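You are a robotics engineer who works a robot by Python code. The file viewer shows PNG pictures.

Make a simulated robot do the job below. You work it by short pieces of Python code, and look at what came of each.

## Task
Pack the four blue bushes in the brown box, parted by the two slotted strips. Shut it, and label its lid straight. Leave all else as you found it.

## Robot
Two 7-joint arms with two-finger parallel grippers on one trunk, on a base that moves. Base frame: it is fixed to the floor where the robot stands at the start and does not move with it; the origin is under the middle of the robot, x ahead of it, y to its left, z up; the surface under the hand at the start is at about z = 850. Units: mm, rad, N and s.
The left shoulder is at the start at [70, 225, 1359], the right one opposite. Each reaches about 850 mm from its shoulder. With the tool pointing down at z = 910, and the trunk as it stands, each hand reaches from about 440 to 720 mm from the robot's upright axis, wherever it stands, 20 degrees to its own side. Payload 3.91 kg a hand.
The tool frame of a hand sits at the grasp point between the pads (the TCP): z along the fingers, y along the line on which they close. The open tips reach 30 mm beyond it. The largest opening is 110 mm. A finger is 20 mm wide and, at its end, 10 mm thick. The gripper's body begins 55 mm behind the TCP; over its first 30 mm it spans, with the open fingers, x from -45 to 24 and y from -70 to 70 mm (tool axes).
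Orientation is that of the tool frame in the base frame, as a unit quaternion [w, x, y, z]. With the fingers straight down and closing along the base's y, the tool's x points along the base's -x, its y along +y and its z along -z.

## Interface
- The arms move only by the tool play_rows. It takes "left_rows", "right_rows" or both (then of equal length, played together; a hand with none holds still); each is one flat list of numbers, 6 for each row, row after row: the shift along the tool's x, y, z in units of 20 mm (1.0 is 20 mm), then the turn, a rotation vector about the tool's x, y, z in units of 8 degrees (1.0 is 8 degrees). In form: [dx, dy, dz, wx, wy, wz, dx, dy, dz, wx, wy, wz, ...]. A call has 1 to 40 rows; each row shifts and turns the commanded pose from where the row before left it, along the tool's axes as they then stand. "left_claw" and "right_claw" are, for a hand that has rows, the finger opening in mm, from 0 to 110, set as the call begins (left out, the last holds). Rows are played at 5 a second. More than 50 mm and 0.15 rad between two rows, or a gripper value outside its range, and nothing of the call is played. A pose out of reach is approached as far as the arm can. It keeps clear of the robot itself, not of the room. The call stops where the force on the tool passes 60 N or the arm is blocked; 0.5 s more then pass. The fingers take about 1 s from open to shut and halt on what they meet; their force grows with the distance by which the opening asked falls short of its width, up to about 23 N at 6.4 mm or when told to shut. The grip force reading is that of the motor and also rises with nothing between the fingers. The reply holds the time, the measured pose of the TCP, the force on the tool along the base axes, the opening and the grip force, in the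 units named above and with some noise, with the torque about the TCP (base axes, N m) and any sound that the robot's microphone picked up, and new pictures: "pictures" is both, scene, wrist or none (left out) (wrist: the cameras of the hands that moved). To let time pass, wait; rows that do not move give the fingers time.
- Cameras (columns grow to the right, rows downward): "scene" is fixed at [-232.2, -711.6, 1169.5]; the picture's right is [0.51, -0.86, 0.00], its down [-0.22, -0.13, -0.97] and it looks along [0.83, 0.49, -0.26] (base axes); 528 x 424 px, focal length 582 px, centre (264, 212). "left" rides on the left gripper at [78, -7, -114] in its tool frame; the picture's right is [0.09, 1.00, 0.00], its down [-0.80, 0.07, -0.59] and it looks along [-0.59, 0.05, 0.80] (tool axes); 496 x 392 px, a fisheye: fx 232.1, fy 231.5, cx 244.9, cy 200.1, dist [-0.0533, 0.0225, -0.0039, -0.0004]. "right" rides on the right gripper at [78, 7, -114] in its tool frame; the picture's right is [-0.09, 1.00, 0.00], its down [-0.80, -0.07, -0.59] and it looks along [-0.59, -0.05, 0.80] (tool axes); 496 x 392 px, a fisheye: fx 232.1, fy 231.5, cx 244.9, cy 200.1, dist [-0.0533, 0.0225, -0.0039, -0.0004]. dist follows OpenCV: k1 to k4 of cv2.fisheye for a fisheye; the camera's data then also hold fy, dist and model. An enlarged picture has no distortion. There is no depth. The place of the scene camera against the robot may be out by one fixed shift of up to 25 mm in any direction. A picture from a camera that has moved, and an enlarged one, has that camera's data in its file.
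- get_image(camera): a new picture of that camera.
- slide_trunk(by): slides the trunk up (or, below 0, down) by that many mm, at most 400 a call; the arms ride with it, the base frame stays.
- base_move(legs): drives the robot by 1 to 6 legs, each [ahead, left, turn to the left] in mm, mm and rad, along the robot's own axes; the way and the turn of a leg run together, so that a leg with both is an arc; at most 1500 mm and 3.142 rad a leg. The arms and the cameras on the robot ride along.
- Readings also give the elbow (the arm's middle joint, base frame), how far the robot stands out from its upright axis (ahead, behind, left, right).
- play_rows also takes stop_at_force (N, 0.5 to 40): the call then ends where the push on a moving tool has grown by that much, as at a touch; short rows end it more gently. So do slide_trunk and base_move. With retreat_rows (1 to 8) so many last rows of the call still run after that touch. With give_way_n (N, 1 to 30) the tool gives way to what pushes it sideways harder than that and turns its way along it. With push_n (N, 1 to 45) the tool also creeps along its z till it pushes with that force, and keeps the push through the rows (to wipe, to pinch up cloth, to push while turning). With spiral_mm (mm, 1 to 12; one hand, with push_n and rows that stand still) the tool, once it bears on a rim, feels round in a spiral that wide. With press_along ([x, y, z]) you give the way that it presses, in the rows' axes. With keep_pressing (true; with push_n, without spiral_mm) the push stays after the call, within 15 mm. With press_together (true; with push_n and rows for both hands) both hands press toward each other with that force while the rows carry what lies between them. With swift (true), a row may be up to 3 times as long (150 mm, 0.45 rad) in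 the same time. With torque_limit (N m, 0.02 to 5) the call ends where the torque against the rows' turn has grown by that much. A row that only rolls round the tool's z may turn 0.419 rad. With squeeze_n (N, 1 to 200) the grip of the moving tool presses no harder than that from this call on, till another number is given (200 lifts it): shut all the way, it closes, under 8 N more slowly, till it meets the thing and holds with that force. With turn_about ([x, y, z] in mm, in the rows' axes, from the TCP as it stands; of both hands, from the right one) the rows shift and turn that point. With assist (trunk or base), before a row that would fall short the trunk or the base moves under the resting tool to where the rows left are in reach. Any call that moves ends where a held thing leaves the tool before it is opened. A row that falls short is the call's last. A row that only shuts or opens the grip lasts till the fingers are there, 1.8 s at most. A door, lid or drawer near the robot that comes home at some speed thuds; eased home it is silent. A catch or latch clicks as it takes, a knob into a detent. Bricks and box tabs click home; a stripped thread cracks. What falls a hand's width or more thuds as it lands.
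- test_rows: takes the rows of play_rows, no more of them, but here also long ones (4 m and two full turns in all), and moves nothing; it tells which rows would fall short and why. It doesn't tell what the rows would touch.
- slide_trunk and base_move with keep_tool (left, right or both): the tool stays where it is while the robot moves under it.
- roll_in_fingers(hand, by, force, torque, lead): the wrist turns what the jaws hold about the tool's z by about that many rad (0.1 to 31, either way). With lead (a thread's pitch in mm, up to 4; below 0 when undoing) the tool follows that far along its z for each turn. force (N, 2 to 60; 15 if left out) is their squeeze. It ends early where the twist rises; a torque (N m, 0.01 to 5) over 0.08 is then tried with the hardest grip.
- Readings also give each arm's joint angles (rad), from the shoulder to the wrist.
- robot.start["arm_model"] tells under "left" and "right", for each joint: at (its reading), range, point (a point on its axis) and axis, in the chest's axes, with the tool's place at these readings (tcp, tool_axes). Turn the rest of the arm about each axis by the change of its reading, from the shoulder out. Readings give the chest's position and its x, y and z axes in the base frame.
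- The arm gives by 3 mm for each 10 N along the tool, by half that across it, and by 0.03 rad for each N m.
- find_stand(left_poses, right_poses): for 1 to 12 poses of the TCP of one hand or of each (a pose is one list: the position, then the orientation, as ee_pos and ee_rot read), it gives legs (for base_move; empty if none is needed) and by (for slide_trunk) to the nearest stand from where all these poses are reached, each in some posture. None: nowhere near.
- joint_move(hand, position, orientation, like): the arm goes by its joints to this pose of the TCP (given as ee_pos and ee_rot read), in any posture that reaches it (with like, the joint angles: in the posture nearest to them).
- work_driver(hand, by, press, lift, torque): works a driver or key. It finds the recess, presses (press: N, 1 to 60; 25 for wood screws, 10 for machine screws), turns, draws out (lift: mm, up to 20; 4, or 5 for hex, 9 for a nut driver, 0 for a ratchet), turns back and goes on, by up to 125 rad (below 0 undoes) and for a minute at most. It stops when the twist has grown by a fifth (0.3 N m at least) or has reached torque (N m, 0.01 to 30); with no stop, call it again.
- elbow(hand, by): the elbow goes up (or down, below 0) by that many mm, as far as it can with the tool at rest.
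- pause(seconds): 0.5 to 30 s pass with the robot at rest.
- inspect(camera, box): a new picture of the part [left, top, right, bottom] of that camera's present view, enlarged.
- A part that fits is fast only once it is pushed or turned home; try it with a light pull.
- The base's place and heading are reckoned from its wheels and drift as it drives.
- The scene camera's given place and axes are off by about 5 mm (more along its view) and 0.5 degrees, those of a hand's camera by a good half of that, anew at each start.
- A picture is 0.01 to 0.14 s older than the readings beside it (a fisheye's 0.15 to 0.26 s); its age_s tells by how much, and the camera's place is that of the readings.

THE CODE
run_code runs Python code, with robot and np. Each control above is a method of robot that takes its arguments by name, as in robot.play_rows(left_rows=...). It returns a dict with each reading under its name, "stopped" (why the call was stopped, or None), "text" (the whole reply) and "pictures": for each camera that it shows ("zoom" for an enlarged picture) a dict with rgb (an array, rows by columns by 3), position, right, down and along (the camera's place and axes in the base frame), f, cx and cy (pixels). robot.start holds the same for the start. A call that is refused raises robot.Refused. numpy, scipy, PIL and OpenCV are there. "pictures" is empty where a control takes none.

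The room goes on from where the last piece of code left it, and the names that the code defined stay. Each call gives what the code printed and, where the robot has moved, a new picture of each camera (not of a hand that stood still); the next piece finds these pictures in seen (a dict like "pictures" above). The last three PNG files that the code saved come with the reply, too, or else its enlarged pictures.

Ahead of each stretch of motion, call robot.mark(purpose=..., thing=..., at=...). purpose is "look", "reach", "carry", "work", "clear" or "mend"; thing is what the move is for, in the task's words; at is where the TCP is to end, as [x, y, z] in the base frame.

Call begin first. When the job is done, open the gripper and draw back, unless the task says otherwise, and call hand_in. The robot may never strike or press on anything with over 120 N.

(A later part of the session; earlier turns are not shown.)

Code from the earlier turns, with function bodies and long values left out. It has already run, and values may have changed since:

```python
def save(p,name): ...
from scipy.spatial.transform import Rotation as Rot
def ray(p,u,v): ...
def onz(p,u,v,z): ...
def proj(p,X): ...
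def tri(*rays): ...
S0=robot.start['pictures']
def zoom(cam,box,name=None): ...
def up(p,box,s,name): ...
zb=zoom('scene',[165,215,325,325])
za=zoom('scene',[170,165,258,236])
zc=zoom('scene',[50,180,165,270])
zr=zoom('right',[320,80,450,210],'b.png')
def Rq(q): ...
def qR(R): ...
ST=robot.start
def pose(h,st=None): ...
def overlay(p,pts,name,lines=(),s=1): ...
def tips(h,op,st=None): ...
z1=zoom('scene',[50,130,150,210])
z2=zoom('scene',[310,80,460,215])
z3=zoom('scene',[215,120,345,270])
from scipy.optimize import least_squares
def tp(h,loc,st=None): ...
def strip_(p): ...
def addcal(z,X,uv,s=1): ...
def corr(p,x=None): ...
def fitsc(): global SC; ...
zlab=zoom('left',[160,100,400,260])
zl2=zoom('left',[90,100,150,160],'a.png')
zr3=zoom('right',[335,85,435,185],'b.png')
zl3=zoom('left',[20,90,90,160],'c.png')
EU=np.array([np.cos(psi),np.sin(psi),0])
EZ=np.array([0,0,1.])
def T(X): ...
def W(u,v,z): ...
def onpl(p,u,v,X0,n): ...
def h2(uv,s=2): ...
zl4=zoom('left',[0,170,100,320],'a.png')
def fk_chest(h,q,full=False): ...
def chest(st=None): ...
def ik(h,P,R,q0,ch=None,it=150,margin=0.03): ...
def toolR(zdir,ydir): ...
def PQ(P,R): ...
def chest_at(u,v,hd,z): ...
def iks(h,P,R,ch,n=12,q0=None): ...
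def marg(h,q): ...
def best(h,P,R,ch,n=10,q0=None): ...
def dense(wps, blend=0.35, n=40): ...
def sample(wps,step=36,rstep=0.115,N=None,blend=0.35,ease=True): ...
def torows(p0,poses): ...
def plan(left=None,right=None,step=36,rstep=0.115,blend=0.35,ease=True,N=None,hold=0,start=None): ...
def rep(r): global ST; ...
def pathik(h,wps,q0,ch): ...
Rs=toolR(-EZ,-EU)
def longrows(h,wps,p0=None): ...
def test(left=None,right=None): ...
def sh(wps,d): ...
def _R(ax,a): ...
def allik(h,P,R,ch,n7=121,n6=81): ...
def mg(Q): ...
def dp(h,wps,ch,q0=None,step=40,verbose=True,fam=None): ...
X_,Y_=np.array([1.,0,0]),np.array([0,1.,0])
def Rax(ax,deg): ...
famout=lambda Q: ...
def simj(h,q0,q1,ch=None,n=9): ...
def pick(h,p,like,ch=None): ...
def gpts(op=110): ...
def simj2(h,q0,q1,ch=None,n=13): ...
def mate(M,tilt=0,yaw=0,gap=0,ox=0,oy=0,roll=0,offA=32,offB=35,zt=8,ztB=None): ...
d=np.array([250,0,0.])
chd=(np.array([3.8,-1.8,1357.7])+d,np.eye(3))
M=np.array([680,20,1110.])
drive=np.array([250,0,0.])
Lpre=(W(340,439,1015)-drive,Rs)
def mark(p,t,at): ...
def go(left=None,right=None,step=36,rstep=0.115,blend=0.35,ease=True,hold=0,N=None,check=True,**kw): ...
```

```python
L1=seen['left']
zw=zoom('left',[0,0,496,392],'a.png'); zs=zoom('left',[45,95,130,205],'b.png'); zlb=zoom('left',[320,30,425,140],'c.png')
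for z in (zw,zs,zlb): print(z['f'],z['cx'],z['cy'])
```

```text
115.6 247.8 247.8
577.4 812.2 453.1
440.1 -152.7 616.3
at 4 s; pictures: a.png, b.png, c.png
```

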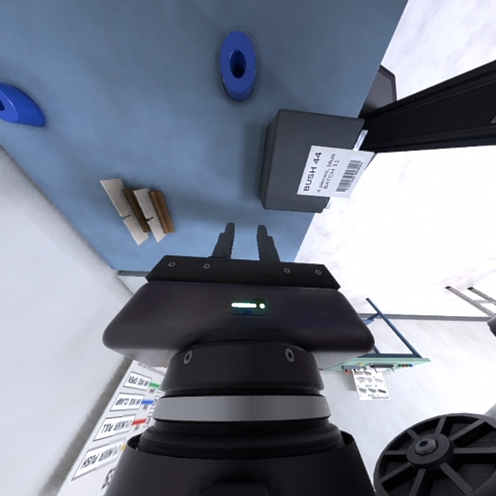

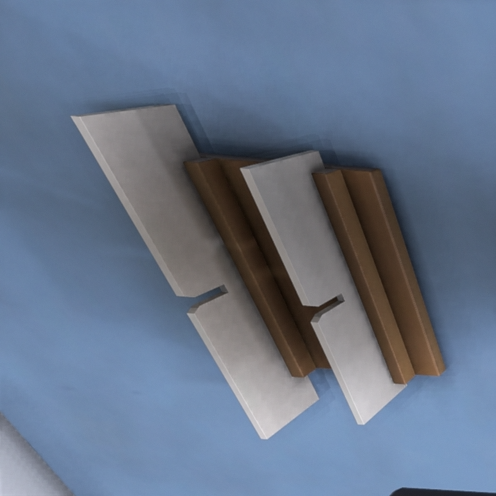

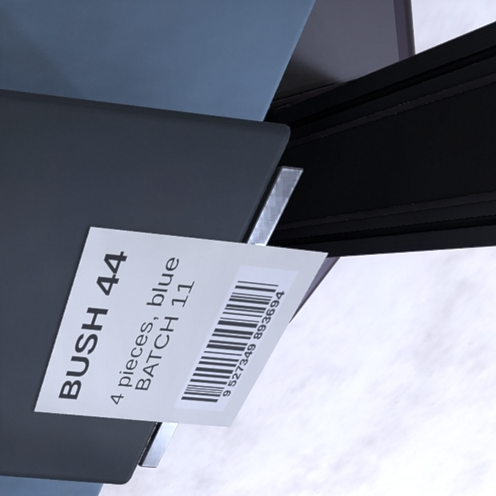

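```python
print('bush3',T(onz(zw,2,102,882)),T(onz(zw,30,112,850)),'bush2',T(onz(zw,237,62,882)),T(onz(zw,237,62,880)))
def trip(n,*rs):
    X,e=tri(*rs); print(n,T(X),e); return T(X)
za_=corr(za)
trip('A top L',ray(za_,123,115),ray(zs,364,424)); trip('A top R',ray(za_,309,163),ray(zs,246,168)); trip('A bot R',ray(za_,310,265),ray(zs,319,151))
trip('B top L',ray(za_,208,94),ray(zs,268,438))
print([T(onz(zs,u,v,896)) for u,v in [(76,117),(71,117),(268,438),(263,439),(246,168),(241,168),(364,424),(359,424),(180,296),(194,314),(304,305),(317,321)]])
trip('bush2',ray(corr(zb),101,84),ray(zw,237,62),ray(zr,285,413))
zc_=corr(zc)
for n,a,b,c in [('FR',(93,185),(260,184),(328,253)),('FL',(22,154),(351,221),(231,426)),('BL',(247,110),(270,332),(35,411)),('BR',(324,137),(192,306),(91,227))]:
    trip('label'+n,ray(zc_,*a),ray(zlab,*b),ray(zlb,*c))
z4=zoom('scene',[90,110,178,181]); overlay(corr(z4),tips('left',30.5),'a.png',s=2)
print([ (proj(corr(z4),X)*2).round() for X in tips('left',30.5)])
zf=zoom('left',[170,120,320,220]); overlay(zf,tips('left',30.5),'b.png',s=2)
print([ (proj(zf,X)*2).round() for X in tips('left',30.5)])
```

```text
bush3 [447.2 253.8 882. ] [458.8 256.4 850. ] bush2 [126.7 195.  882. ] [126.9 194.2 880. ]
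A top L [307.7 466.3 893.8] [2.3, 2.3]
A top R [307.5 352.4 894.3] [2.7, 2.7]
A bot R [306.8 352.6 856.4] [2.6, 2.6]
B top L [357.9 478.9 893.2] [2.7, 2.7]
[array([360.4, 339. , 896. ]), array([362.2, 339.2, 896. ]), array([358.3, 476.5, 896. ]), array([361. , 477.3, 896. ]), array([309.3, 351.1, 896. ]), array([311.1, 351.3, 896. ]), array([308.3, 464.1, 896. ]), array([310.7, 464.3, 896. ]), array([360.7, 404.2, 896. ]), array([359.2, 412.1, 896. ]), array([311. , 404.1, 896. ]), array([308.6, 411.1, 896. ])]
bush2 [124.9 195.3 878.4] [3.5, 2.6, 1.1]
labelFR [-70.1 265.9 922.6] [2.2, 1.4, 1.4]
labelFL [-70.1 325.8 922.5] [1.7, 1.0, 1.0]
labelBL [ 20.1 326.8 923.7] [1.4, 1.0, 0.7]
labelBR [ 19.7 266.3 923.6] [2.0, 1.4, 1.5]
[array([359., 609.]), array([301., 617.]), array([422., 625.]), array([365., 632.]), array([530., 587.]), array([584., 579.]), array([594., 601.]), array([650., 594.])]
[array([609., 576.]), array([691., 582.]), array([633., 425.]), array([721., 432.]), array([357., 557.]), array([273., 550.]), array([362., 402.]), array([272., 395.])]
at 4 s; pictures: a.png, b.png
```

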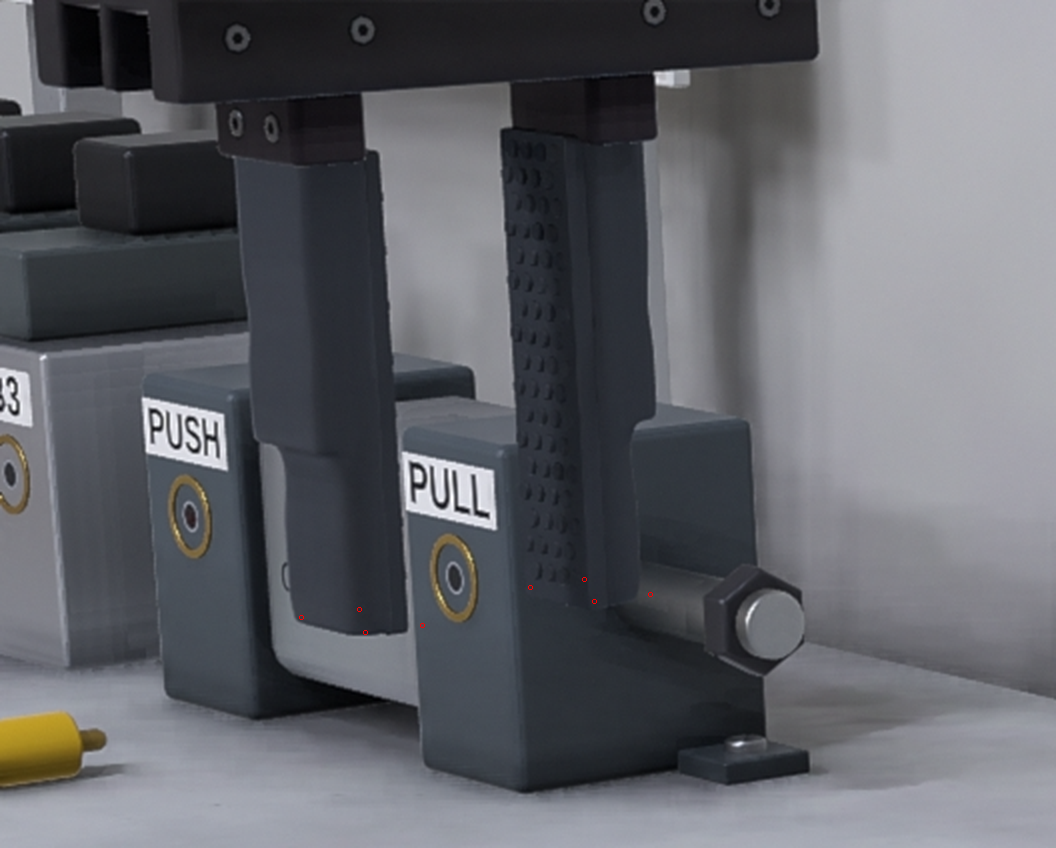

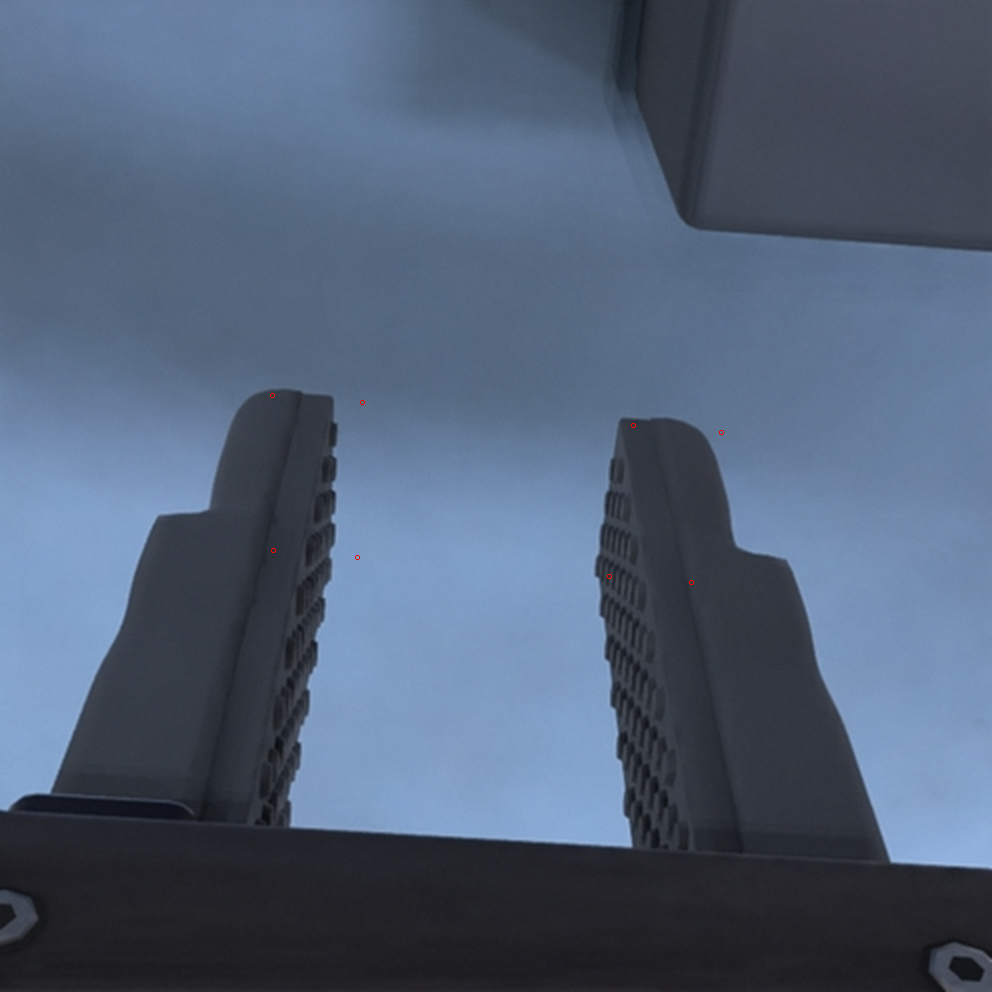

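```python
zfr=zoom('right',[130,130,200,200],'a.png'); zfr2=zoom('right',[295,120,365,190],'b.png')
overlay(zfr,tips('right',111.8),'a.png',s=2); overlay(zfr2,tips('right',111.8),'b.png',s=2)
print([ (proj(zfr,X)*2).round() for X in tips('right',111.8)][6],[ (proj(zfr2,X)*2).round() for X in tips('right',111.8)][2])
```

```text
[594. 486.] [349. 472.]
at 4 s; pictures: a.png, b.png
```

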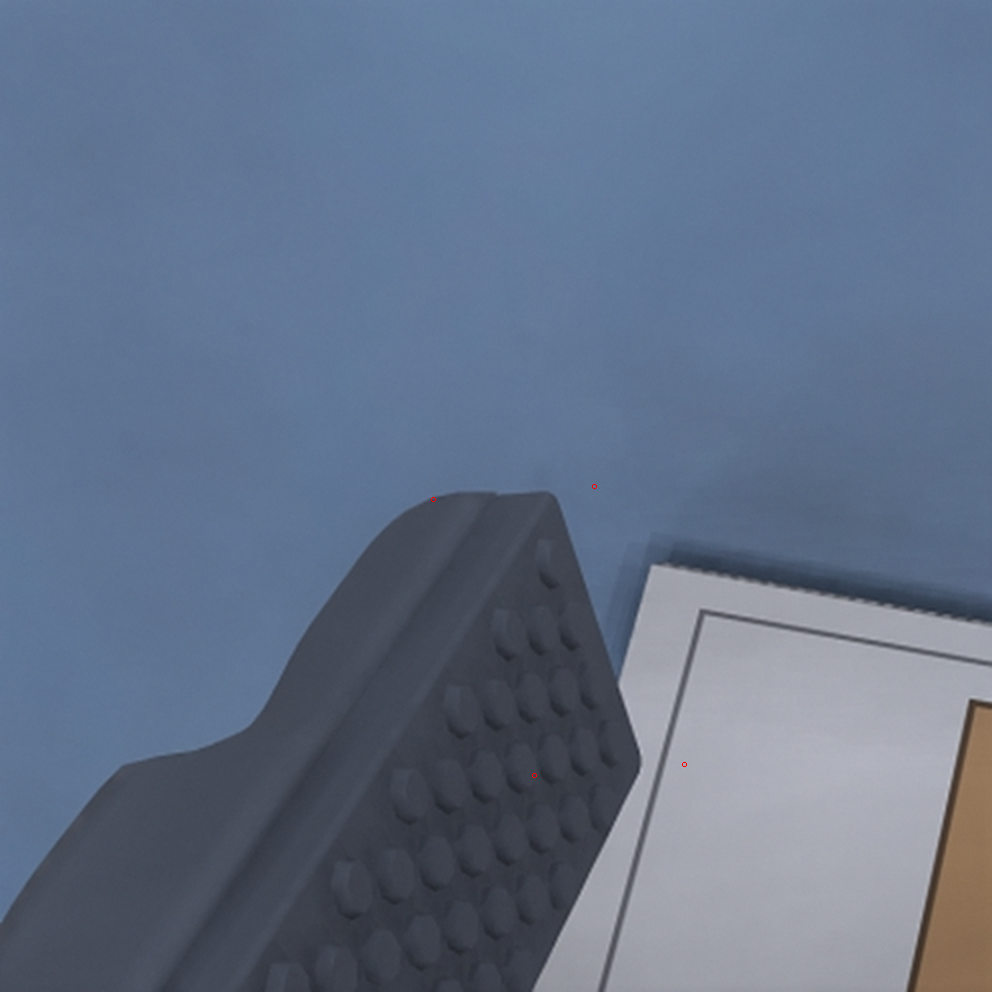

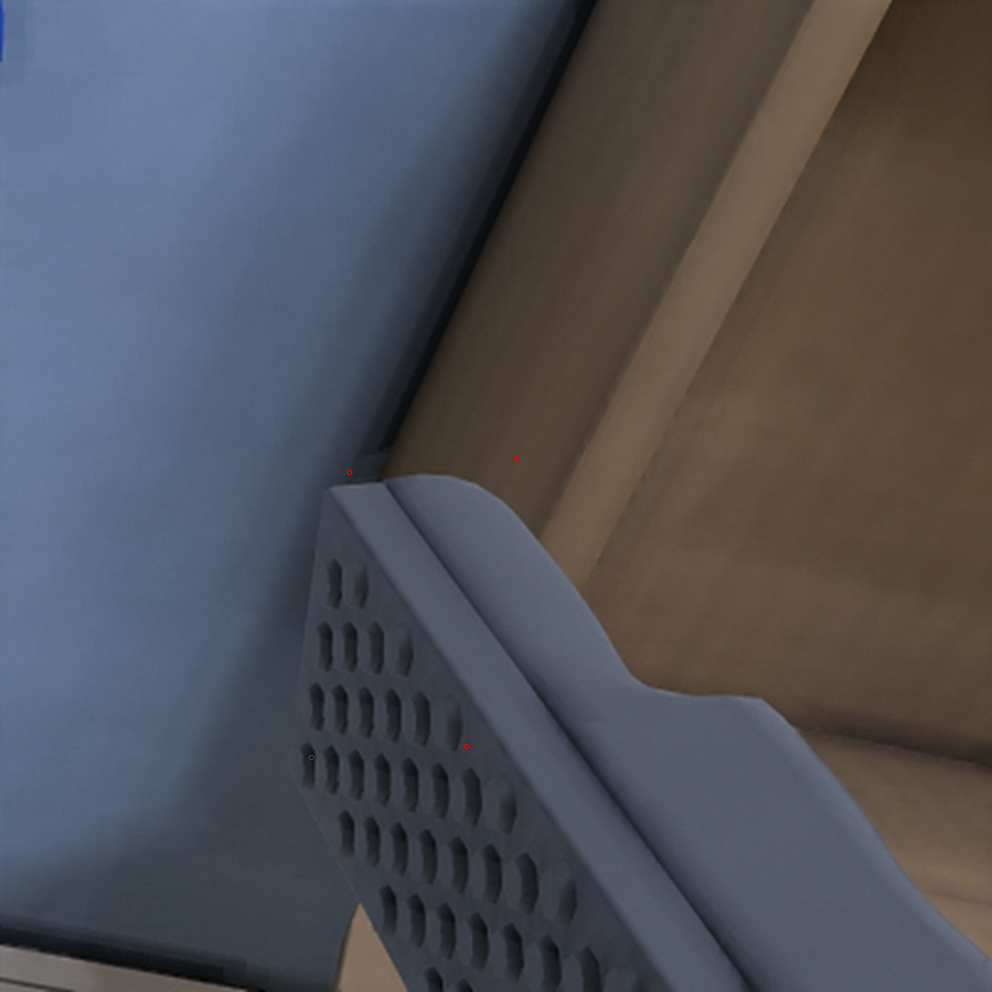

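```python
CX={c:np.zeros(6) for c in('scene','left','right')}
STAND=0; SOFF={0:np.zeros(3)}   # true = Rz(th)*(reading - pivot)+pivot+(dx,dy), per stand
PIV=W(100,150,0)
def cam(p,c,x=None,so=None):
    x=CX[c] if x is None else x
    q=dict(p); Rc=np.column_stack([p['right'],p['down'],p['along']])
    pos=np.array(p['position'])+Rc@x[:3]; Rn=Rc@Rot.from_rotvec(x[3:]).as_matrix()
    if so is not None and c!='scene':
        Rz=Rot.from_rotvec([0,0,so[2]]).as_matrix(); pos=Rz@(pos-PIV)+PIV+[so[0],so[1],0]; Rn=Rz@Rn
    q['position']=pos; q['right'],q['down'],q['along']=Rn.T
    return q
def totrue(X,so):
    return Rot.from_rotvec([0,0,so[2]]).apply(np.array(X)-PIV)+PIV+[so[0],so[1],0]
OBS=[]; PTS={}
def obs(c,z,uv,what,s=1,sig=0.6,stand=None):
    OBS.append((c,strip_(z),(np.array(uv,float)+0.5)/s-0.5,what,STAND if stand is None else stand,sig))
def ba(verbose=True):
    ids=sorted({o[3] for o in OBS if isinstance(o[3],str)}); sts=sorted({o[4] for o in OBS}-{0})
    for s in sts: SOFF.setdefault(s,np.zeros(3))
    for i in ids:
        if i not in PTS: PTS[i]=tri(*[ray(cam(o[1],o[0],None,SOFF[o[4]]),*o[2]) for o in OBS if isinstance(o[3],str) and o[3]==i])[0]
    x0=np.r_[CX['scene'],CX['left'],CX['right'],np.ravel([SOFF[s] for s in sts]),np.ravel([PTS[i] for i in ids])]
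    def un(x):
        cx={c:x[6*i:6*i+6] for i,c in enumerate(('scene','left','right'))}
        so={0:np.zeros(3),**{s:x[18+3*i:21+3*i] for i,s in enumerate(sts)}}; n=18+3*len(sts)
        return cx,so,{k:x[n+3*i:n+3*i+3] for i,k in enumerate(ids)}
    def res(x):
        cx,so,pt=un(x); r=[]
        for c,z,uv,what,s,sig in OBS:
            X=pt[what] if isinstance(what,str) else totrue(what,so[s])
            o,d=ray(cam(z,c,cx[c],so[s]),*uv); e=(X-o)-d*((X-o)@d); r+=list(e/sig)
        r+=list(cx['scene'][:3]/14)+list(cx['scene'][3:]/0.007)
        for c in('left','right'): r+=list(cx[c][:3]/2)+list(cx[c][3:]/0.004)
        for s in sts: r+=list(so[s]/[10,10,0.02])
        return np.array(r)
    s=least_squares(res,x0,x_scale='jac',loss='soft_l1',f_scale=2); cx,so,pt=un(s.x); CX.update(cx); SOFF.update(so); PTS.update(pt)
    if verbose:
        for c in CX: print(c,CX[c][:3],np.degrees(CX[c][3:]).round(2).tolist())
        for k in sts: print('stand',k,SOFF[k][:2],round(np.degrees(SOFF[k][2]),2))
        e=res(s.x)[:3*len(OBS)].reshape(-1,3); print('res',[round(float(np.linalg.norm(a))*o[5],1) for a,o in zip(e,OBS)])
        print({k:T(v).round(1).tolist() for k,v in pt.items()})
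S_=robot.start
for z,h,loc,uv in [(z1,'left',[10,56,30],(193,595)),(z1,'left',[-10,56,30],(290,574)),(z1,'left',[10,-56,30],(745,680)),(z2,'right',[10,56,30],(185,552)),(z2,'right',[-10,56,30],(228,540)),(z2,'right',[10,-56,30],(812,613))]:
    obs('scene',z,uv,tp(h,loc,S_),2,0.7)
obs('scene',z4,(407,631),tp('left',[10,16.2,30]),2,0.7); obs('scene',z4,(587,609),tp('left',[10,-16.2,30]),2,0.9)
obs('left',zf,(332,397),tp('left',[10,-16.2,30]),2,0.3); obs('left',zf,(621,419),tp('left',[10,16.2,30]),2,0.3)
obs('right',zfr,(553,492),tp('right',[10,-55.9,30]),2,0.3); obs('right',zfr,(641,766),tp('right',[-10,-55.9,30]),2,0.3)
obs('right',zfr2,(329,487),tp('right',[10,55.9,30]),2,0.3); obs('right',zfr2,(290,770),tp('right',[-10,55.9,30]),2,0.4)
for n,a,b,c in [('lFR',(93,185),(260,184),(328,253)),('lFL',(22,154),(351,221),(231,426)),('lBL',(247,110),(270,332),(35,411)),('lBR',(324,137),(192,306),(91,227))]:
    obs('scene',zc,a,n); obs('left',zlab,b,n); obs('left',zlb,c,n)
for n,a,b in [('AtL',(123,115),(364,424)),('AtR',(309,163),(246,168)),('AbR',(310,265),(319,151)),('BtL',(208,94),(268,438))]:
    obs('scene',za,a,n); obs('left',zs,b,n)
obs('scene',zb,(101,84),'b2'); obs('left',zw,(237,62),'b2',sig=1); obs('right',zr3,(346,475),'b2')
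obs('scene',zb,(273,242),'FRt',sig=1); obs('right',zr3,(101,200),'FRt',sig=1); obs('left',zl3,(134,377),'FRt',sig=1.5)
obs('scene',zb,(27,145),'FLt',sig=1); obs('right',zr3,(390,277),'FLt',sig=1); obs('left',zl2,(280,298),'FLt',sig=1)
obs('scene',zb,(250,89),'BLt',sig=1); obs('right',zr3,(220,473),'BLt',sig=1)
obs('scene',S0['scene'],(339.5,305),'b1',sig=1); obs('right',S0['right'],(277,111),'b1',sig=1)
ba()
```

```text
scene [ -9.3   5.1 -19. ] [0.42, 0.12, 0.32]
left [2.3 0.4 0.3] [-0.03, 0.02, 0.18]
right [ 1.3 -1.   1.5] [-0.09, 0.25, -0.19]
res [1.0, 0.2, 0.4, 0.5, 0.5, 0.4, 0.6, 0.9, 0.1, 0.2, 0.1, 0.4, 0.3, 0.1, 0.5, 0.5, 0.1, 0.2, 0.2, 0.2, 0.6, 0.2, 0.5, 0.4, 0.4, 0.3, 0.3, 0.3, 0.2, 0.2, 0.0, 0.0, 0.1, 0.1, 0.6, 1.5, 0.3, 0.3, 0.1, 0.6, 0.7, 0.5, 0.4, 0.5, 0.5, 0.1, 0.1]
{'AbR': [306.2, 351.4, 857.0], 'AtL': [306.7, 464.5, 895.0], 'AtR': [307.1, 351.3, 894.8], 'BLt': [128.9, 82.5, 899.7], 'BtL': [357.5, 477.4, 894.1], 'FLt': [0.3, 84.1, 900.4], 'FRt': [-1.3, -83.1, 901.3], 'b1': [52.8, -188.4, 883.0], 'b2': [122.4, 194.9, 879.1], 'lBL': [19.3, 327.1, 925.2], 'lBR': [18.9, 267.1, 924.8], 'lFL': [-70.4, 326.5, 923.9], 'lFR': [-70.5, 267.0, 923.8]}
at 4 s; pictures: none, as the robot has not moved
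```

```python
Rpre=(W(215,180,1075)-drive,Rs)
qR_=pick('right',Rpre,[2.0,0.7,-2.13,2.21,-1.16,0.11,1.75]); print(qR_.round(2)); print(simj2('right',ST['right_joint angles'],qR_,n=9).round())
mark('reach','short slotted strip',Rpre[0])
r=rep(robot.joint_move(hand='right',position=[float(x) for x in Rpre[0]],orientation=[float(x) for x in qR(Rpre[1])],like=[float(x) for x in qR_]))
```

```text
[ 2.   0.7 -2.1  2.2 -1.2  0.1  1.7]
[[  59. -232. 1084.  123. -310. 1054.]
 [  43. -181. 1051.  111. -276. 1011.]
 [  34. -109. 1030.  110. -217.  982.]
 [  25.  -30. 1026.  113. -147.  973.]
 [  10.   42. 1035.  110.  -91.  980.]
 [  -9.   97. 1049.   98.  -43.  995.]
 [ -27.  127. 1060.   79.  -10. 1011.]
 [ -34.  130. 1067.   61.    5. 1027.]
 [ -24.  109. 1076.   51.    4. 1046.]]
t 8.7 stopped None
  left T [  99.5  369.1 1014.8] z [-0.004, -0.002, -1.0] y [-1.0, -0.001, 0.004] F [ 1.2  0.2 -0.1] open 30.5 grip 0.1 q [0.52, -0.1, -0.43, 1.39, 0.39, -1.92, 1.34]
  right T [ -24.4  109.9 1075. ] z [-0.001, -0.002, -1.0] y [-1.0, 0.003, 0.001] F [0.5 0.1 0.7] open 109.8 grip 0.1 q [1.94, 0.74, -2.06, 2.24, -1.23, 0.07, 1.74]
at 9 s; pictures: scene, right
```

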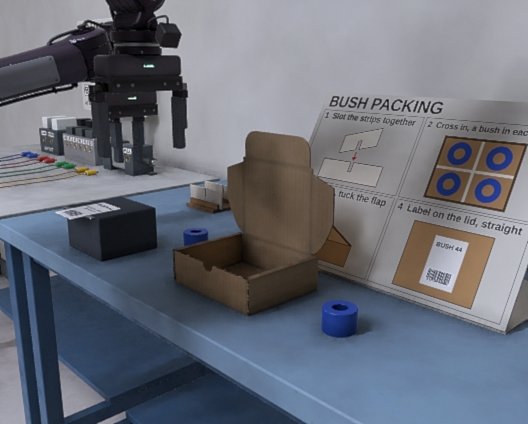

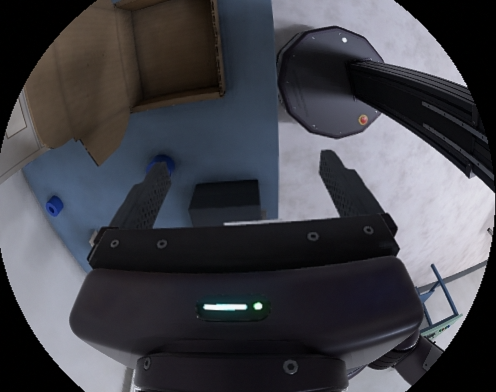

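```python
R1=seen['right']
zbx=zoom('right',[70,0,240,170],'a.png'); zfar=zoom('right',[10,120,110,240],'b.png'); zpo=zoom('scene',[305,90,528,335],'c.png')
```

```text
at 9 s; pictures: a.png, b.png, c.png
```

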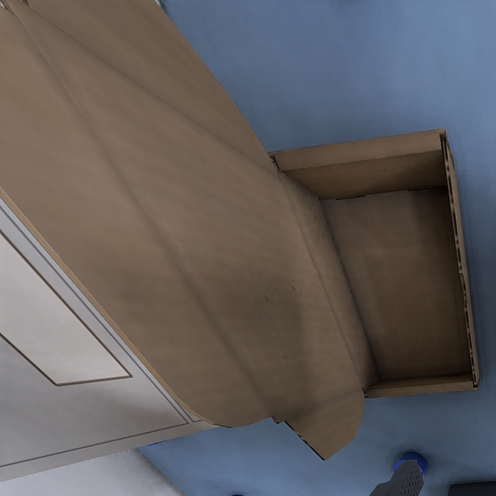

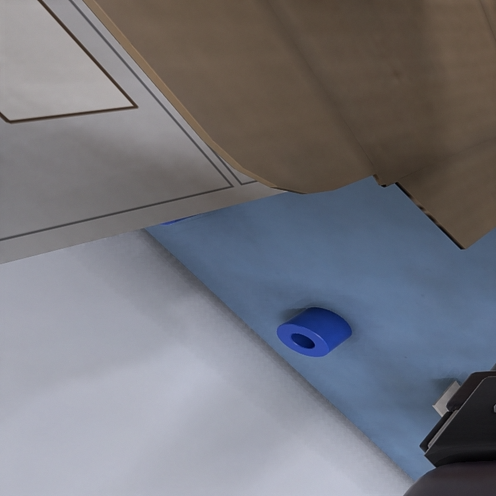

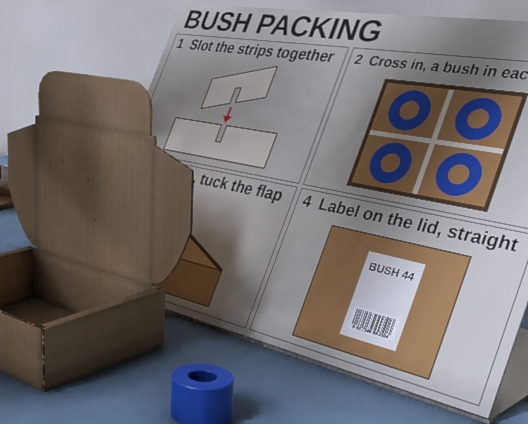

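```python
zfar_=cam(zfar,'right'); zbx_=cam(zbx,'right')
print('b3',T(onz(zfar_,302,341,882)),'b4 edge',T(onz(zfar_,172,223,882)),'table back',T(onz(zfar_,150,232,850)),T(onz(zfar_,420,480,850)))
for n,uv,z in [('FRt',(443,129),900),('BRt',(269,152),900),('FLt',(477,388),900),('BLt',(365,398),900),('BR in',(278,172),900),('FR in',(441,150),900),('FL in',(471,374),900),('floor BR',(321,198),853),('floor FR',(446,186),853)]: print(n,T(onz(zbx_,*uv,z)))
z3c=cam(z3,'scene')
trip('wingL top',ray(z3c,*h2((231,266))),ray(zfar_,466,249)); trip('lid TL',ray(z3c,*h2((322,209))),ray(zfar_,382,186))
n=np.cos(np.radians(27))*EU-np.sin(np.radians(27))*EZ
trip('poster TL',ray(cam(zpo,'scene'),176,7),ray(cam(zl4,'left'),218,320))
print(T(onpl(zfar_,0,265,W(189,0,850),n)),T(onpl(zfar_,280,190,W(189,0,850),n)))
```

```text
b3 [450.2 247.1 882. ] b4 edge [459.1 120.8 882. ] table back [538.7 136.4 850. ] [534.2 542.8 850. ]
FRt [ -0.5 -83.9 900. ]
BRt [128.  -85.1 900. ]
FLt [ -0.2  83.9 900. ]
BLt [130.4  83.5 900. ]
BR in [127.3 -76.1 900. ]
FR in [  3.  -75.5 900. ]
FL in [  4.3  69.4 900. ]
floor BR [123.5 -76.7 853. ]
floor FR [  8.6 -73.9 853. ]
wingL top [ 128.   111.2 1003.4] [0.0, 0.0]
lid TL [ 128.8   71.9 1024.4] [0.4, 0.4]
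poster TL [ 334.8   89.6 1112.1] [2.0, 2.0]
[ 287.8   84.5 1043.9] [247.2  83.8 964.3]
at 9 s; pictures: none, as the robot has not moved
```

```python
mark('reach','long slotted strip',pose('left')[0]+drive)
r=rep(robot.base_move(legs=[[250,0,0]])); print(r['robot x, y, heading'],r['chest position'])
STAND=1; SOFF[1]=np.zeros(3)
zs2=zoom('left',[150,30,330,210],'a.png'); zw2=zoom('right',[0,0,496,392],'b.png'); zw3=zoom('left',[0,0,496,392],'c.png')
```

```text
t 11.6 stopped None
  left T [ 340.   437.9 1016.5] z [-0.002, -0.003, -1.0] y [-1.0, 0.001, 0.002] F [-1.3  0.1 -0.6] open 30.5 grip 0.0 q [0.52, -0.1, -0.43, 1.39, 0.39, -1.92, 1.34]
  right T [ 214.9  180.4 1074.4] z [0.0, 0.0, -1.0] y [-1.0, 0.003, 0.0] F [-0.2  0.3 -0.9] open 109.8 grip 0.1 q [1.95, 0.74, -2.06, 2.24, -1.23, 0.08, 1.74]
[248.9, 3.0, -0.003] [256.8, -1.0, 1359.1]
at 12 s; pictures: scene, right, left, a.png, b.png, c.png
```

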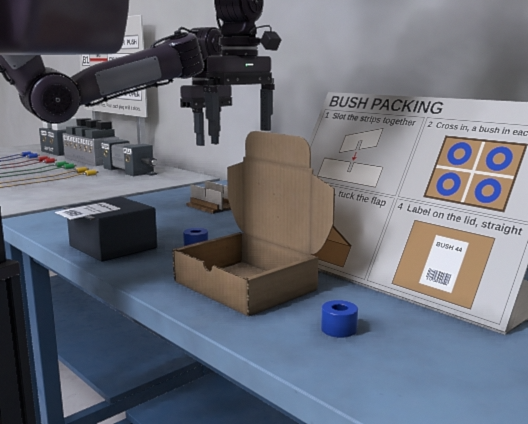

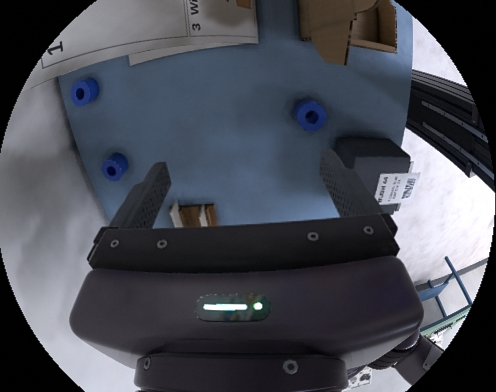

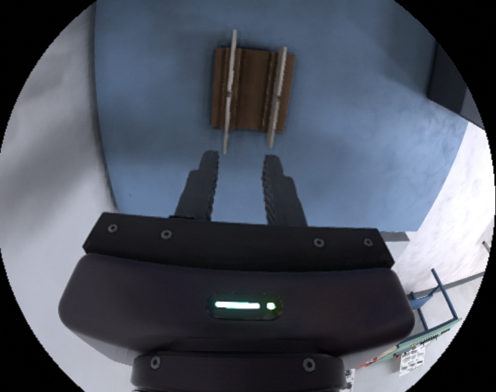

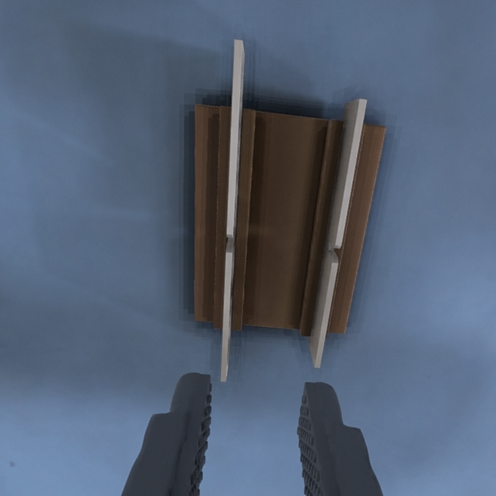

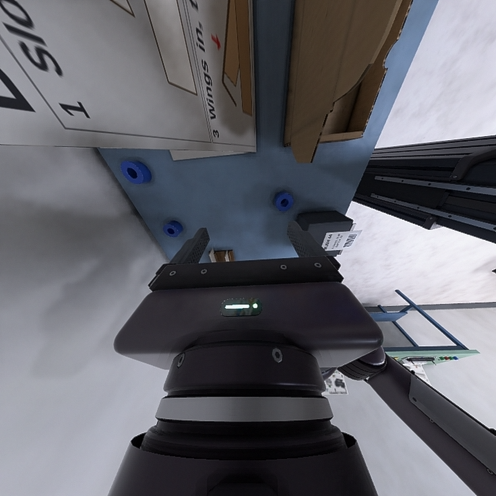

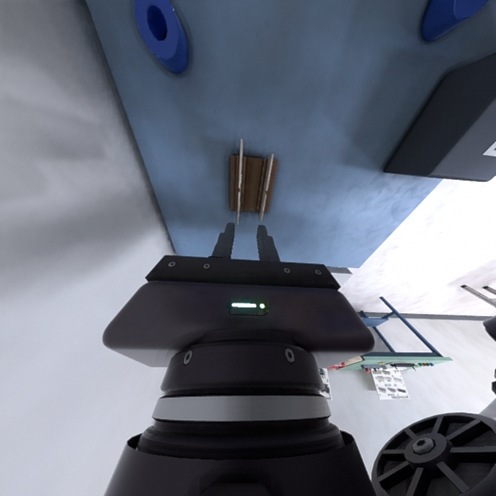

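```python
R2=seen['right']
zB=zoom('left',[205,20,255,95],'a.png'); zB2=zoom('left',[200,85,290,160],'b.png'); z34=zoom('right',[60,60,140,190],'c.png')
zs2_=cam(zs2,'left')
for n,uv in [('B R end',(239,40)),('B L end',(223.5,381)),('B slot1',(231,237)),('B slot2',(229,252)),('A R end',(363,99)),('A L end',(317.5,367)),('A slot1',(338,248)),('A slot2',(335,262))]: print(n,T(onz(zs2_,*uv,895)))
R2_=cam(R2,'right')
for n,uv in [('b4',(81,93)),('b3',(112,170)),('b2',(312,118))]: print(n,T(onz(R2_,*uv,881)))
```

```text
B R end [356.7 332.9 895. ]
B L end [357.8 471.1 895. ]
B slot1 [356.8 399.4 895. ]
B slot2 [357.4 405.8 895. ]
A R end [306.9 345.8 895. ]
A L end [307.5 458.7 895. ]
A slot1 [307.  399.8 895. ]
A slot2 [307.3 405.9 895. ]
b4 [462.2  97.8 881. ]
b3 [447.  242.9 881. ]
b2 [121.7 193.3 881. ]
at 12 s; pictures: a.png, b.png, c.png
```

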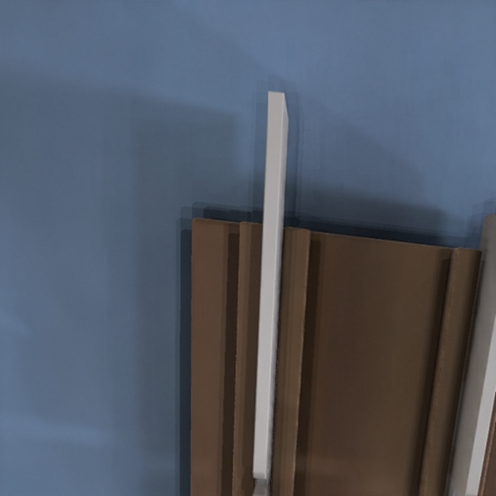

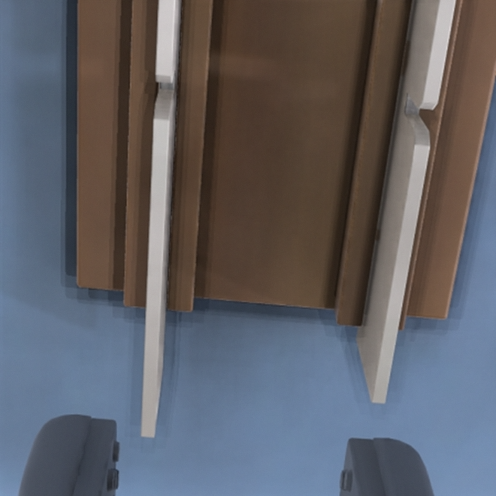

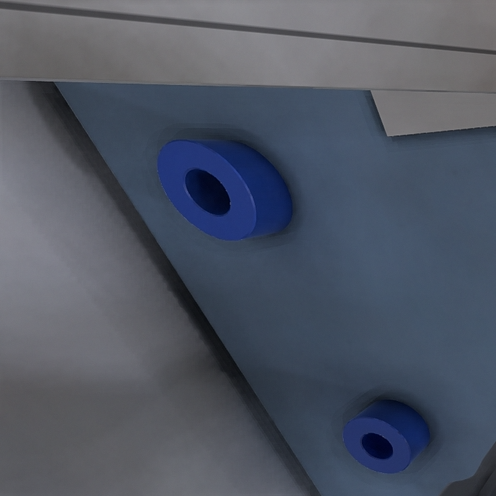

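```python
obs('left',zs2,(239,40),'BtRc'); obs('left',zs,(73.5,117),'BtRc',stand=0)
obs('left',zs2,(223.5,381),'BtLc'); obs('left',zs,(265.5,438.5),'BtLc',stand=0)
obs('left',zs2,(363,99),'AtRc'); obs('left',zs,(243.5,168),'AtRc',stand=0)
obs('left',zs2,(317.5,367),'AtLc'); obs('left',zs,(361.5,424),'AtLc',stand=0)
obs('right',R2,(312,118),'b2',sig=1.2)
obs('right',z34,(376,446),'b3',sig=1); obs('right',zfar,(302,341),'b3',sig=1,stand=0); obs('left',zw3,(157,24),'b3',sig=1.5)
Rg=Rax(EZ,-0.4)@Rs
PB=W(357.5,437.2,905)
mark('reach','long slotted strip',PB)
go(left=[(W(357.5,437.2,955),Rg),(PB,Rg)],step=25,hold=1)
zg=zoom('left',[190,60,300,200],'a.png')
```

```text
t 13.3 stopped None
  left T [355.6 438.2 904.3] z [-0.002, 0.004, -1.0] y [-1.0, 0.011, 0.002] F [-0.5  0.3 -0.3] open 30.5 grip 0.0 q [0.5, -0.18, -0.34, 1.06, 0.37, -1.59, 1.3]
  right T [ 214.8  180.2 1074.6] z [0.0, 0.0, -1.0] y [-1.0, 0.003, 0.0] F [-0.3  0.3  0.9] open 109.8 grip 0.1 q [1.95, 0.74, -2.06, 2.24, -1.23, 0.08, 1.74]
   ["left joints allow a turn about the tool's z of: [6.283, 0.0]"]
at 13 s; pictures: scene, left, a.png
```

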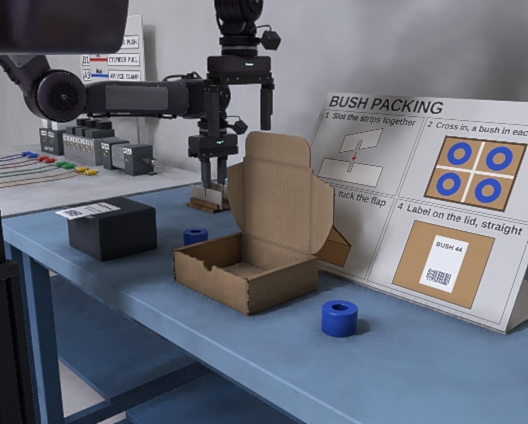

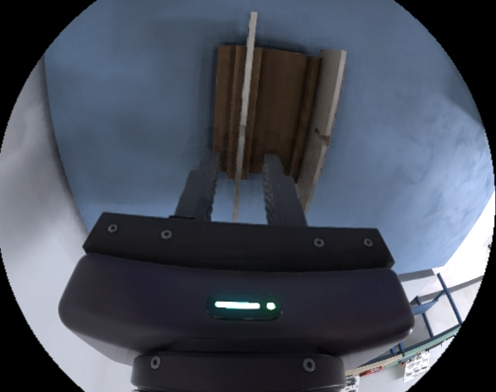

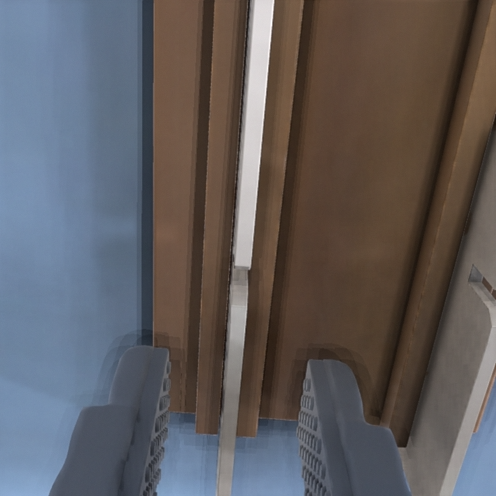

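```python
def loc(h,X): P,R=pose(h); return R.T@(np.array(X)-P)
zg_=cam(zg,'left')
for uv in [(263,2),(242,266),(238,290),(225,490)]: X=onz(zg_,*uv,895); print(T(X),loc('left',X))
zsl=zoom('left',[305,115,345,155],'a.png'); zsl_=cam(zsl,'left')
zen=zoom('left',[225,0,355,100],'b.png')
```

```text
[358.4 361.2 895. ] [77.1 -3.8  9. ]
[358.8 399.6 895. ] [38.7 -3.7  9.1]
[359.2 404.  895. ] [34.2 -4.   9.2]
[359.1 449.4 895. ] [-11.1  -3.4   9.3]
at 13 s; pictures: a.png, b.png
```

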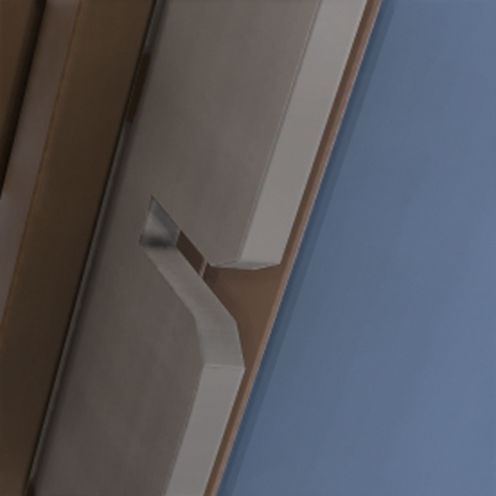

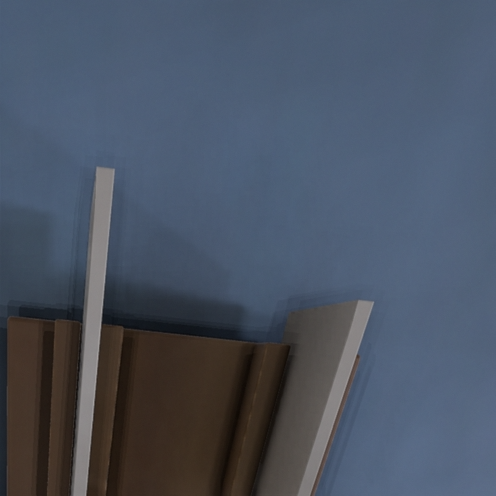

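```python
zg2=zoom('left',[195,120,295,220]); zg2_=cam(zg2,'left')
overlay(zg2_,[],'a.png',lines=[[tp('left',[10,s*16.2,30]),tp('left',[10,s*16.2,-20])] for s in(1,-1)]+[[tp('left',[60,0,9.3]),tp('left',[-30,0,9.3])]],s=2)
for uv in [(153,196),(140,244),(209,264),(203,366),(245,367),(280,264),(200,322)]: print(T(onpl(zsl_,*uv,W(309.5,0,0),EU)))
```

```text
[309.5 403.  872. ]
[309.5 406.8 872.1]
[309.5 403.  887.1]
[309.5 408.9 891.5]
[309.5 406.  898.5]
[309.5 398.7 898.8]
[309.5 406.7 888.6]
at 13 s; pictures: a.png
```

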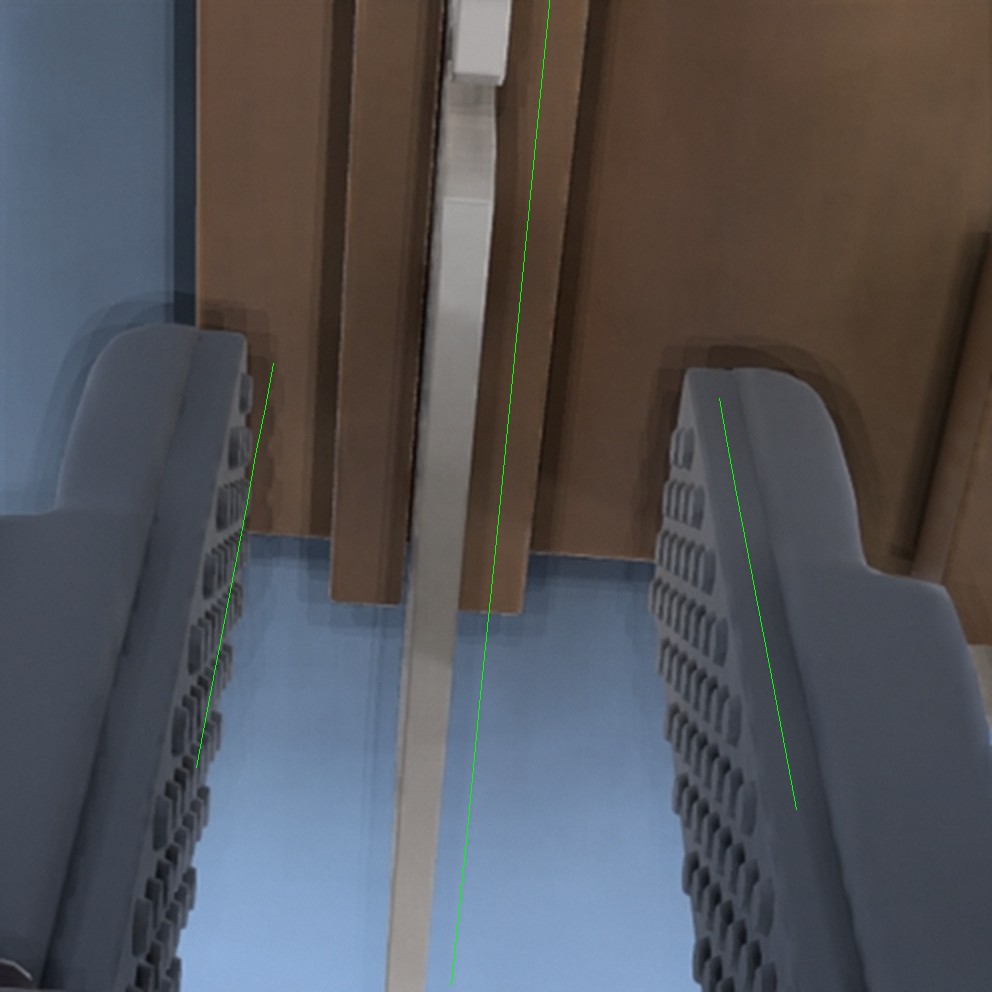

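```python
r=robot.get_image(camera='left'); print(r.keys()); print(r['text'])
MOUNT={}
for h in('left','right'):
    p=S0[h]; P,R=pose(h,S_); Rc=np.column_stack([p['right'],p['down'],p['along']])
    MOUNT[h]=(R.T@(p['position']-P),R.T@Rc); print(h,MOUNT[h][0].round(2).tolist(),MOUNT[h][1].round(4).tolist())
def tcp_cam(p,h):
    Rc=np.column_stack([p['right'],p['down'],p['along']]); U,s,Vt=np.linalg.svd(Rc@MOUNT[h][1].T); R=U@Vt
    return np.array(p['position'])-R@MOUNT[h][0],R
for z in (seen['left'],zg,zg2,r['pictures']['left'],zf,zs2):
    P,R=tcp_cam(z,'left'); print(T(P),z['position'],np.degrees(Rot.from_matrix(R@Rs.T).as_rotvec()).round(2).tolist())
```

```text
dict_keys(['stopped', 'text', 'taken', 'pictures'])
taken
left [75.7, -6.37, -115.11] [[0.0879, -0.8015, -0.5915], [0.9961, 0.0709, 0.052], [0.0002, -0.5937, 0.8047]]
right [77.43, 6.13, -116.63] [[-0.0873, -0.8012, -0.5919], [0.9962, -0.0696, -0.0526], [0.001, -0.5942, 0.8043]]
[357.8 435.5 902.8] [ 805.5  -23.8 1017.5] [0.28, -0.03, -0.61]
[357.8 435.5 902.8] [ 805.5  -23.8 1017.5] [0.28, -0.03, -0.61]
[357.8 435.5 902.8] [ 805.5  -23.8 1017.5] [0.28, -0.03, -0.61]
[357.8 435.5 902.8] [ 805.5  -23.8 1017.5] [0.28, -0.03, -0.61]
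[  99.7  368.  1014.7] [ 539.9  -14.9 1129.8] [0.03, 0.23, -0.24]
[ 341.9  435.5 1014.8] [ 791.4  -19.  1129.9] [0.03, 0.17, -0.02]
at 13 s; pictures: none, as the robot has not moved
```

```python
def nomR(h):
    s=1 if h=='left' else -1
    M=np.array([[0.0876*s,-0.8013,-0.5917],[0.9962,0.0703*s,0.0523*s],[0,-0.594,0.8045]]); U,_,Vt=np.linalg.svd(M); return U@Vt
MOUNT={'left':(np.array([78,-7,-114.]),nomR('left')),'right':(np.array([78,7,-114.]),nomR('right'))}
def tpc(p,h,l): P,R=tcp_cam(p,h); return P+R@np.array(l,float)
OBS[:]=[o for o in OBS if isinstance(o[3],str)]
for z,h,l,uv in [(z1,'left',[10,56,30],(193,595)),(z1,'left',[-10,56,30],(290,574)),(z1,'left',[10,-56,30],(745,680)),(z2,'right',[10,56,30],(185,552)),(z2,'right',[-10,56,30],(228,540)),(z2,'right',[10,-56,30],(812,613))]:
    obs('scene',z,uv,tpc(S0[h],h,l),2,0.7,0)
obs('scene',z4,(407,631),tpc(zf,'left',[10,16.2,30]),2,0.7,0); obs('scene',z4,(587,609),tpc(zf,'left',[10,-16.2,30]),2,0.9,0)
obs('left',zf,(332,397),tpc(zf,'left',[10,-16.2,30]),2,0.3,0); obs('left',zf,(621,419),tpc(zf,'left',[10,16.2,30]),2,0.3,0)
obs('left',zg2,(246,335),tpc(zg2,'left',[10,-16.2,30]),2,0.3); obs('left',zg2,(688,368),tpc(zg2,'left',[10,16.2,30]),2,0.3)
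obs('right',zfr,(553,492),tpc(zfr,'right',[10,-55.9,30]),2,0.3,0); obs('right',zfr,(641,766),tpc(zfr,'right',[-10,-55.9,30]),2,0.3,0)
obs('right',zfr2,(329,487),tpc(zfr,'right',[10,55.9,30]),2,0.3,0); obs('right',zfr2,(290,770),tpc(zfr,'right',[-10,55.9,30]),2,0.4,0)
obs('left',zen,(105,168),'BtRc'); obs('left',zen,(367,301),'AtRc')
ba()
def locc(p,h,X): P,R=tcp_cam(p,h); return R.T@(np.array(X)-P)
zg_=cam(zg,'left')
for uv in [(263,2),(242,266),(238,290),(225,490)]: X=onz(zg_,*uv,895); print(T(X),locc(zg,'left',X))
print(T(tcp_cam(zg,'left')[0]),T(tcp_cam(R2,'right')[0]))
```

```text
scene [ -4.5   1.7 -17. ] [0.34, -0.16, 0.23]
left [ 2.9  1.1 -0.1] [-0.26, 0.01, -0.0]
right [ 0.1  0.8 -0. ] [-0.17, 0.36, -0.22]
stand 1 [4.4 1.8] 0.7
res [0.4, 0.6, 0.2, 0.2, 0.3, 0.3, 0.9, 0.3, 0.8, 0.5, 0.4, 0.5, 0.2, 0.2, 0.1, 0.1, 0.1, 0.1, 0.2, 0.2, 0.3, 1.0, 0.3, 0.4, 0.7, 1.1, 0.5, 0.4, 0.2, 0.5, 0.5, 0.1, 0.1, 1.1, 0.2, 0.4, 0.4, 1.1, 0.2, 0.6, 0.6, 1.7, 1.7, 1.8, 0.8, 0.4, 0.9, 0.3, 0.5, 0.8, 0.6, 0.4, 0.4, 0.1, 0.2, 0.1, 0.3, 0.1, 0.3, 0.2, 0.1, 1.1, 0.9]
{'AbR': [306.1, 353.4, 858.1], 'AtL': [306.7, 466.9, 895.9], 'AtLc': [306.8, 465.7, 896.9], 'AtR': [306.8, 353.1, 895.9], 'AtRc': [308.6, 353.3, 894.9], 'BLt': [130.2, 83.5, 901.3], 'BtL': [357.6, 480.2, 895.0], 'BtLc': [356.9, 478.5, 897.0], 'BtRc': [358.7, 341.1, 896.1], 'FLt': [1.5, 84.9, 902.0], 'FRt': [0.2, -83.0, 903.1], 'b1': [53.8, -189.0, 886.0], 'b2': [123.7, 197.1, 880.3], 'b3': [457.9, 254.0, 878.9], 'lBL': [19.5, 327.8, 926.7], 'lBR': [19.4, 268.0, 926.3], 'lFL': [-70.0, 326.9, 925.3], 'lFR': [-69.8, 267.8, 925.1]}
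[358. 362. 895.] [75.8 -1.6  8.5]
[358.2 400.7 895. ] [37.2 -1.4  8.7]
[358.6 405.1 895. ] [32.7 -1.8  8.7]
[358.4 451.  895. ] [-13.1  -1.1   8.9]
[357.2 437.8 903.9] [ 216.4  179.2 1074.6]
at 13 s; pictures: none, as the robot has not moved
```

```python
def rel(h,d,w=(0,0,0),n=1,hold=0):
    return ([float(x)/20/n for x in d]+[float(x)/8/n for x in w])*n+[0.]*6*hold
r=rep(robot.play_rows(left_rows=rel('left',[0,-1.3,0],hold=4),left_claw=0))
if r['left_opening']<5 and r['left_finger_force']>5:
    P,R=pose('left'); mark('carry','long slotted strip',P+[0,0,55])
    go(left=[(P+[0,0,55],R)],step=16)
    zh=zoom('left',[195,60,300,200],'a.png')
```

```text
t 14.4 stopped None
  left T [358.1 436.8 903.8] z [-0.001, 0.006, -1.0] y [-1.0, 0.011, 0.001] F [-0.2 -0.1  0.4] open 2.2 grip 22.9 q [0.5, -0.18, -0.34, 1.06, 0.37, -1.59, 1.3]
  right T [ 214.9  180.2 1074.6] z [0.0, 0.0, -1.0] y [-1.0, 0.003, 0.0] F [ 0.2 -0.2  0.1] open 109.8 grip 0.0 q [1.95, 0.74, -2.06, 2.24, -1.23, 0.08, 1.74]
   ["left joints allow a turn about the tool's z of: [6.283, 0.0]"]
t 16.1 stopped None
  left T [359.1 437.6 959.7] z [-0.001, 0.006, -1.0] y [-1.0, 0.011, 0.001] F [-0.  -0.3  0. ] open 2.2 grip 22.6 q [0.53, -0.15, -0.39, 1.19, 0.39, -1.74, 1.3]
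  right T [ 215.   180.3 1074.5] z [0.0, 0.0, -1.0] y [-1.0, 0.003, 0.0] F [-0.6  0.4  0.2] open 109.8 grip 0.2 q [1.95, 0.74, -2.06, 2.24, -1.23, 0.08, 1.74]
   ["left joints allow a turn about the tool's z of: [1.396, -2.094]"]
at 16 s; pictures: scene, left, a.png
```

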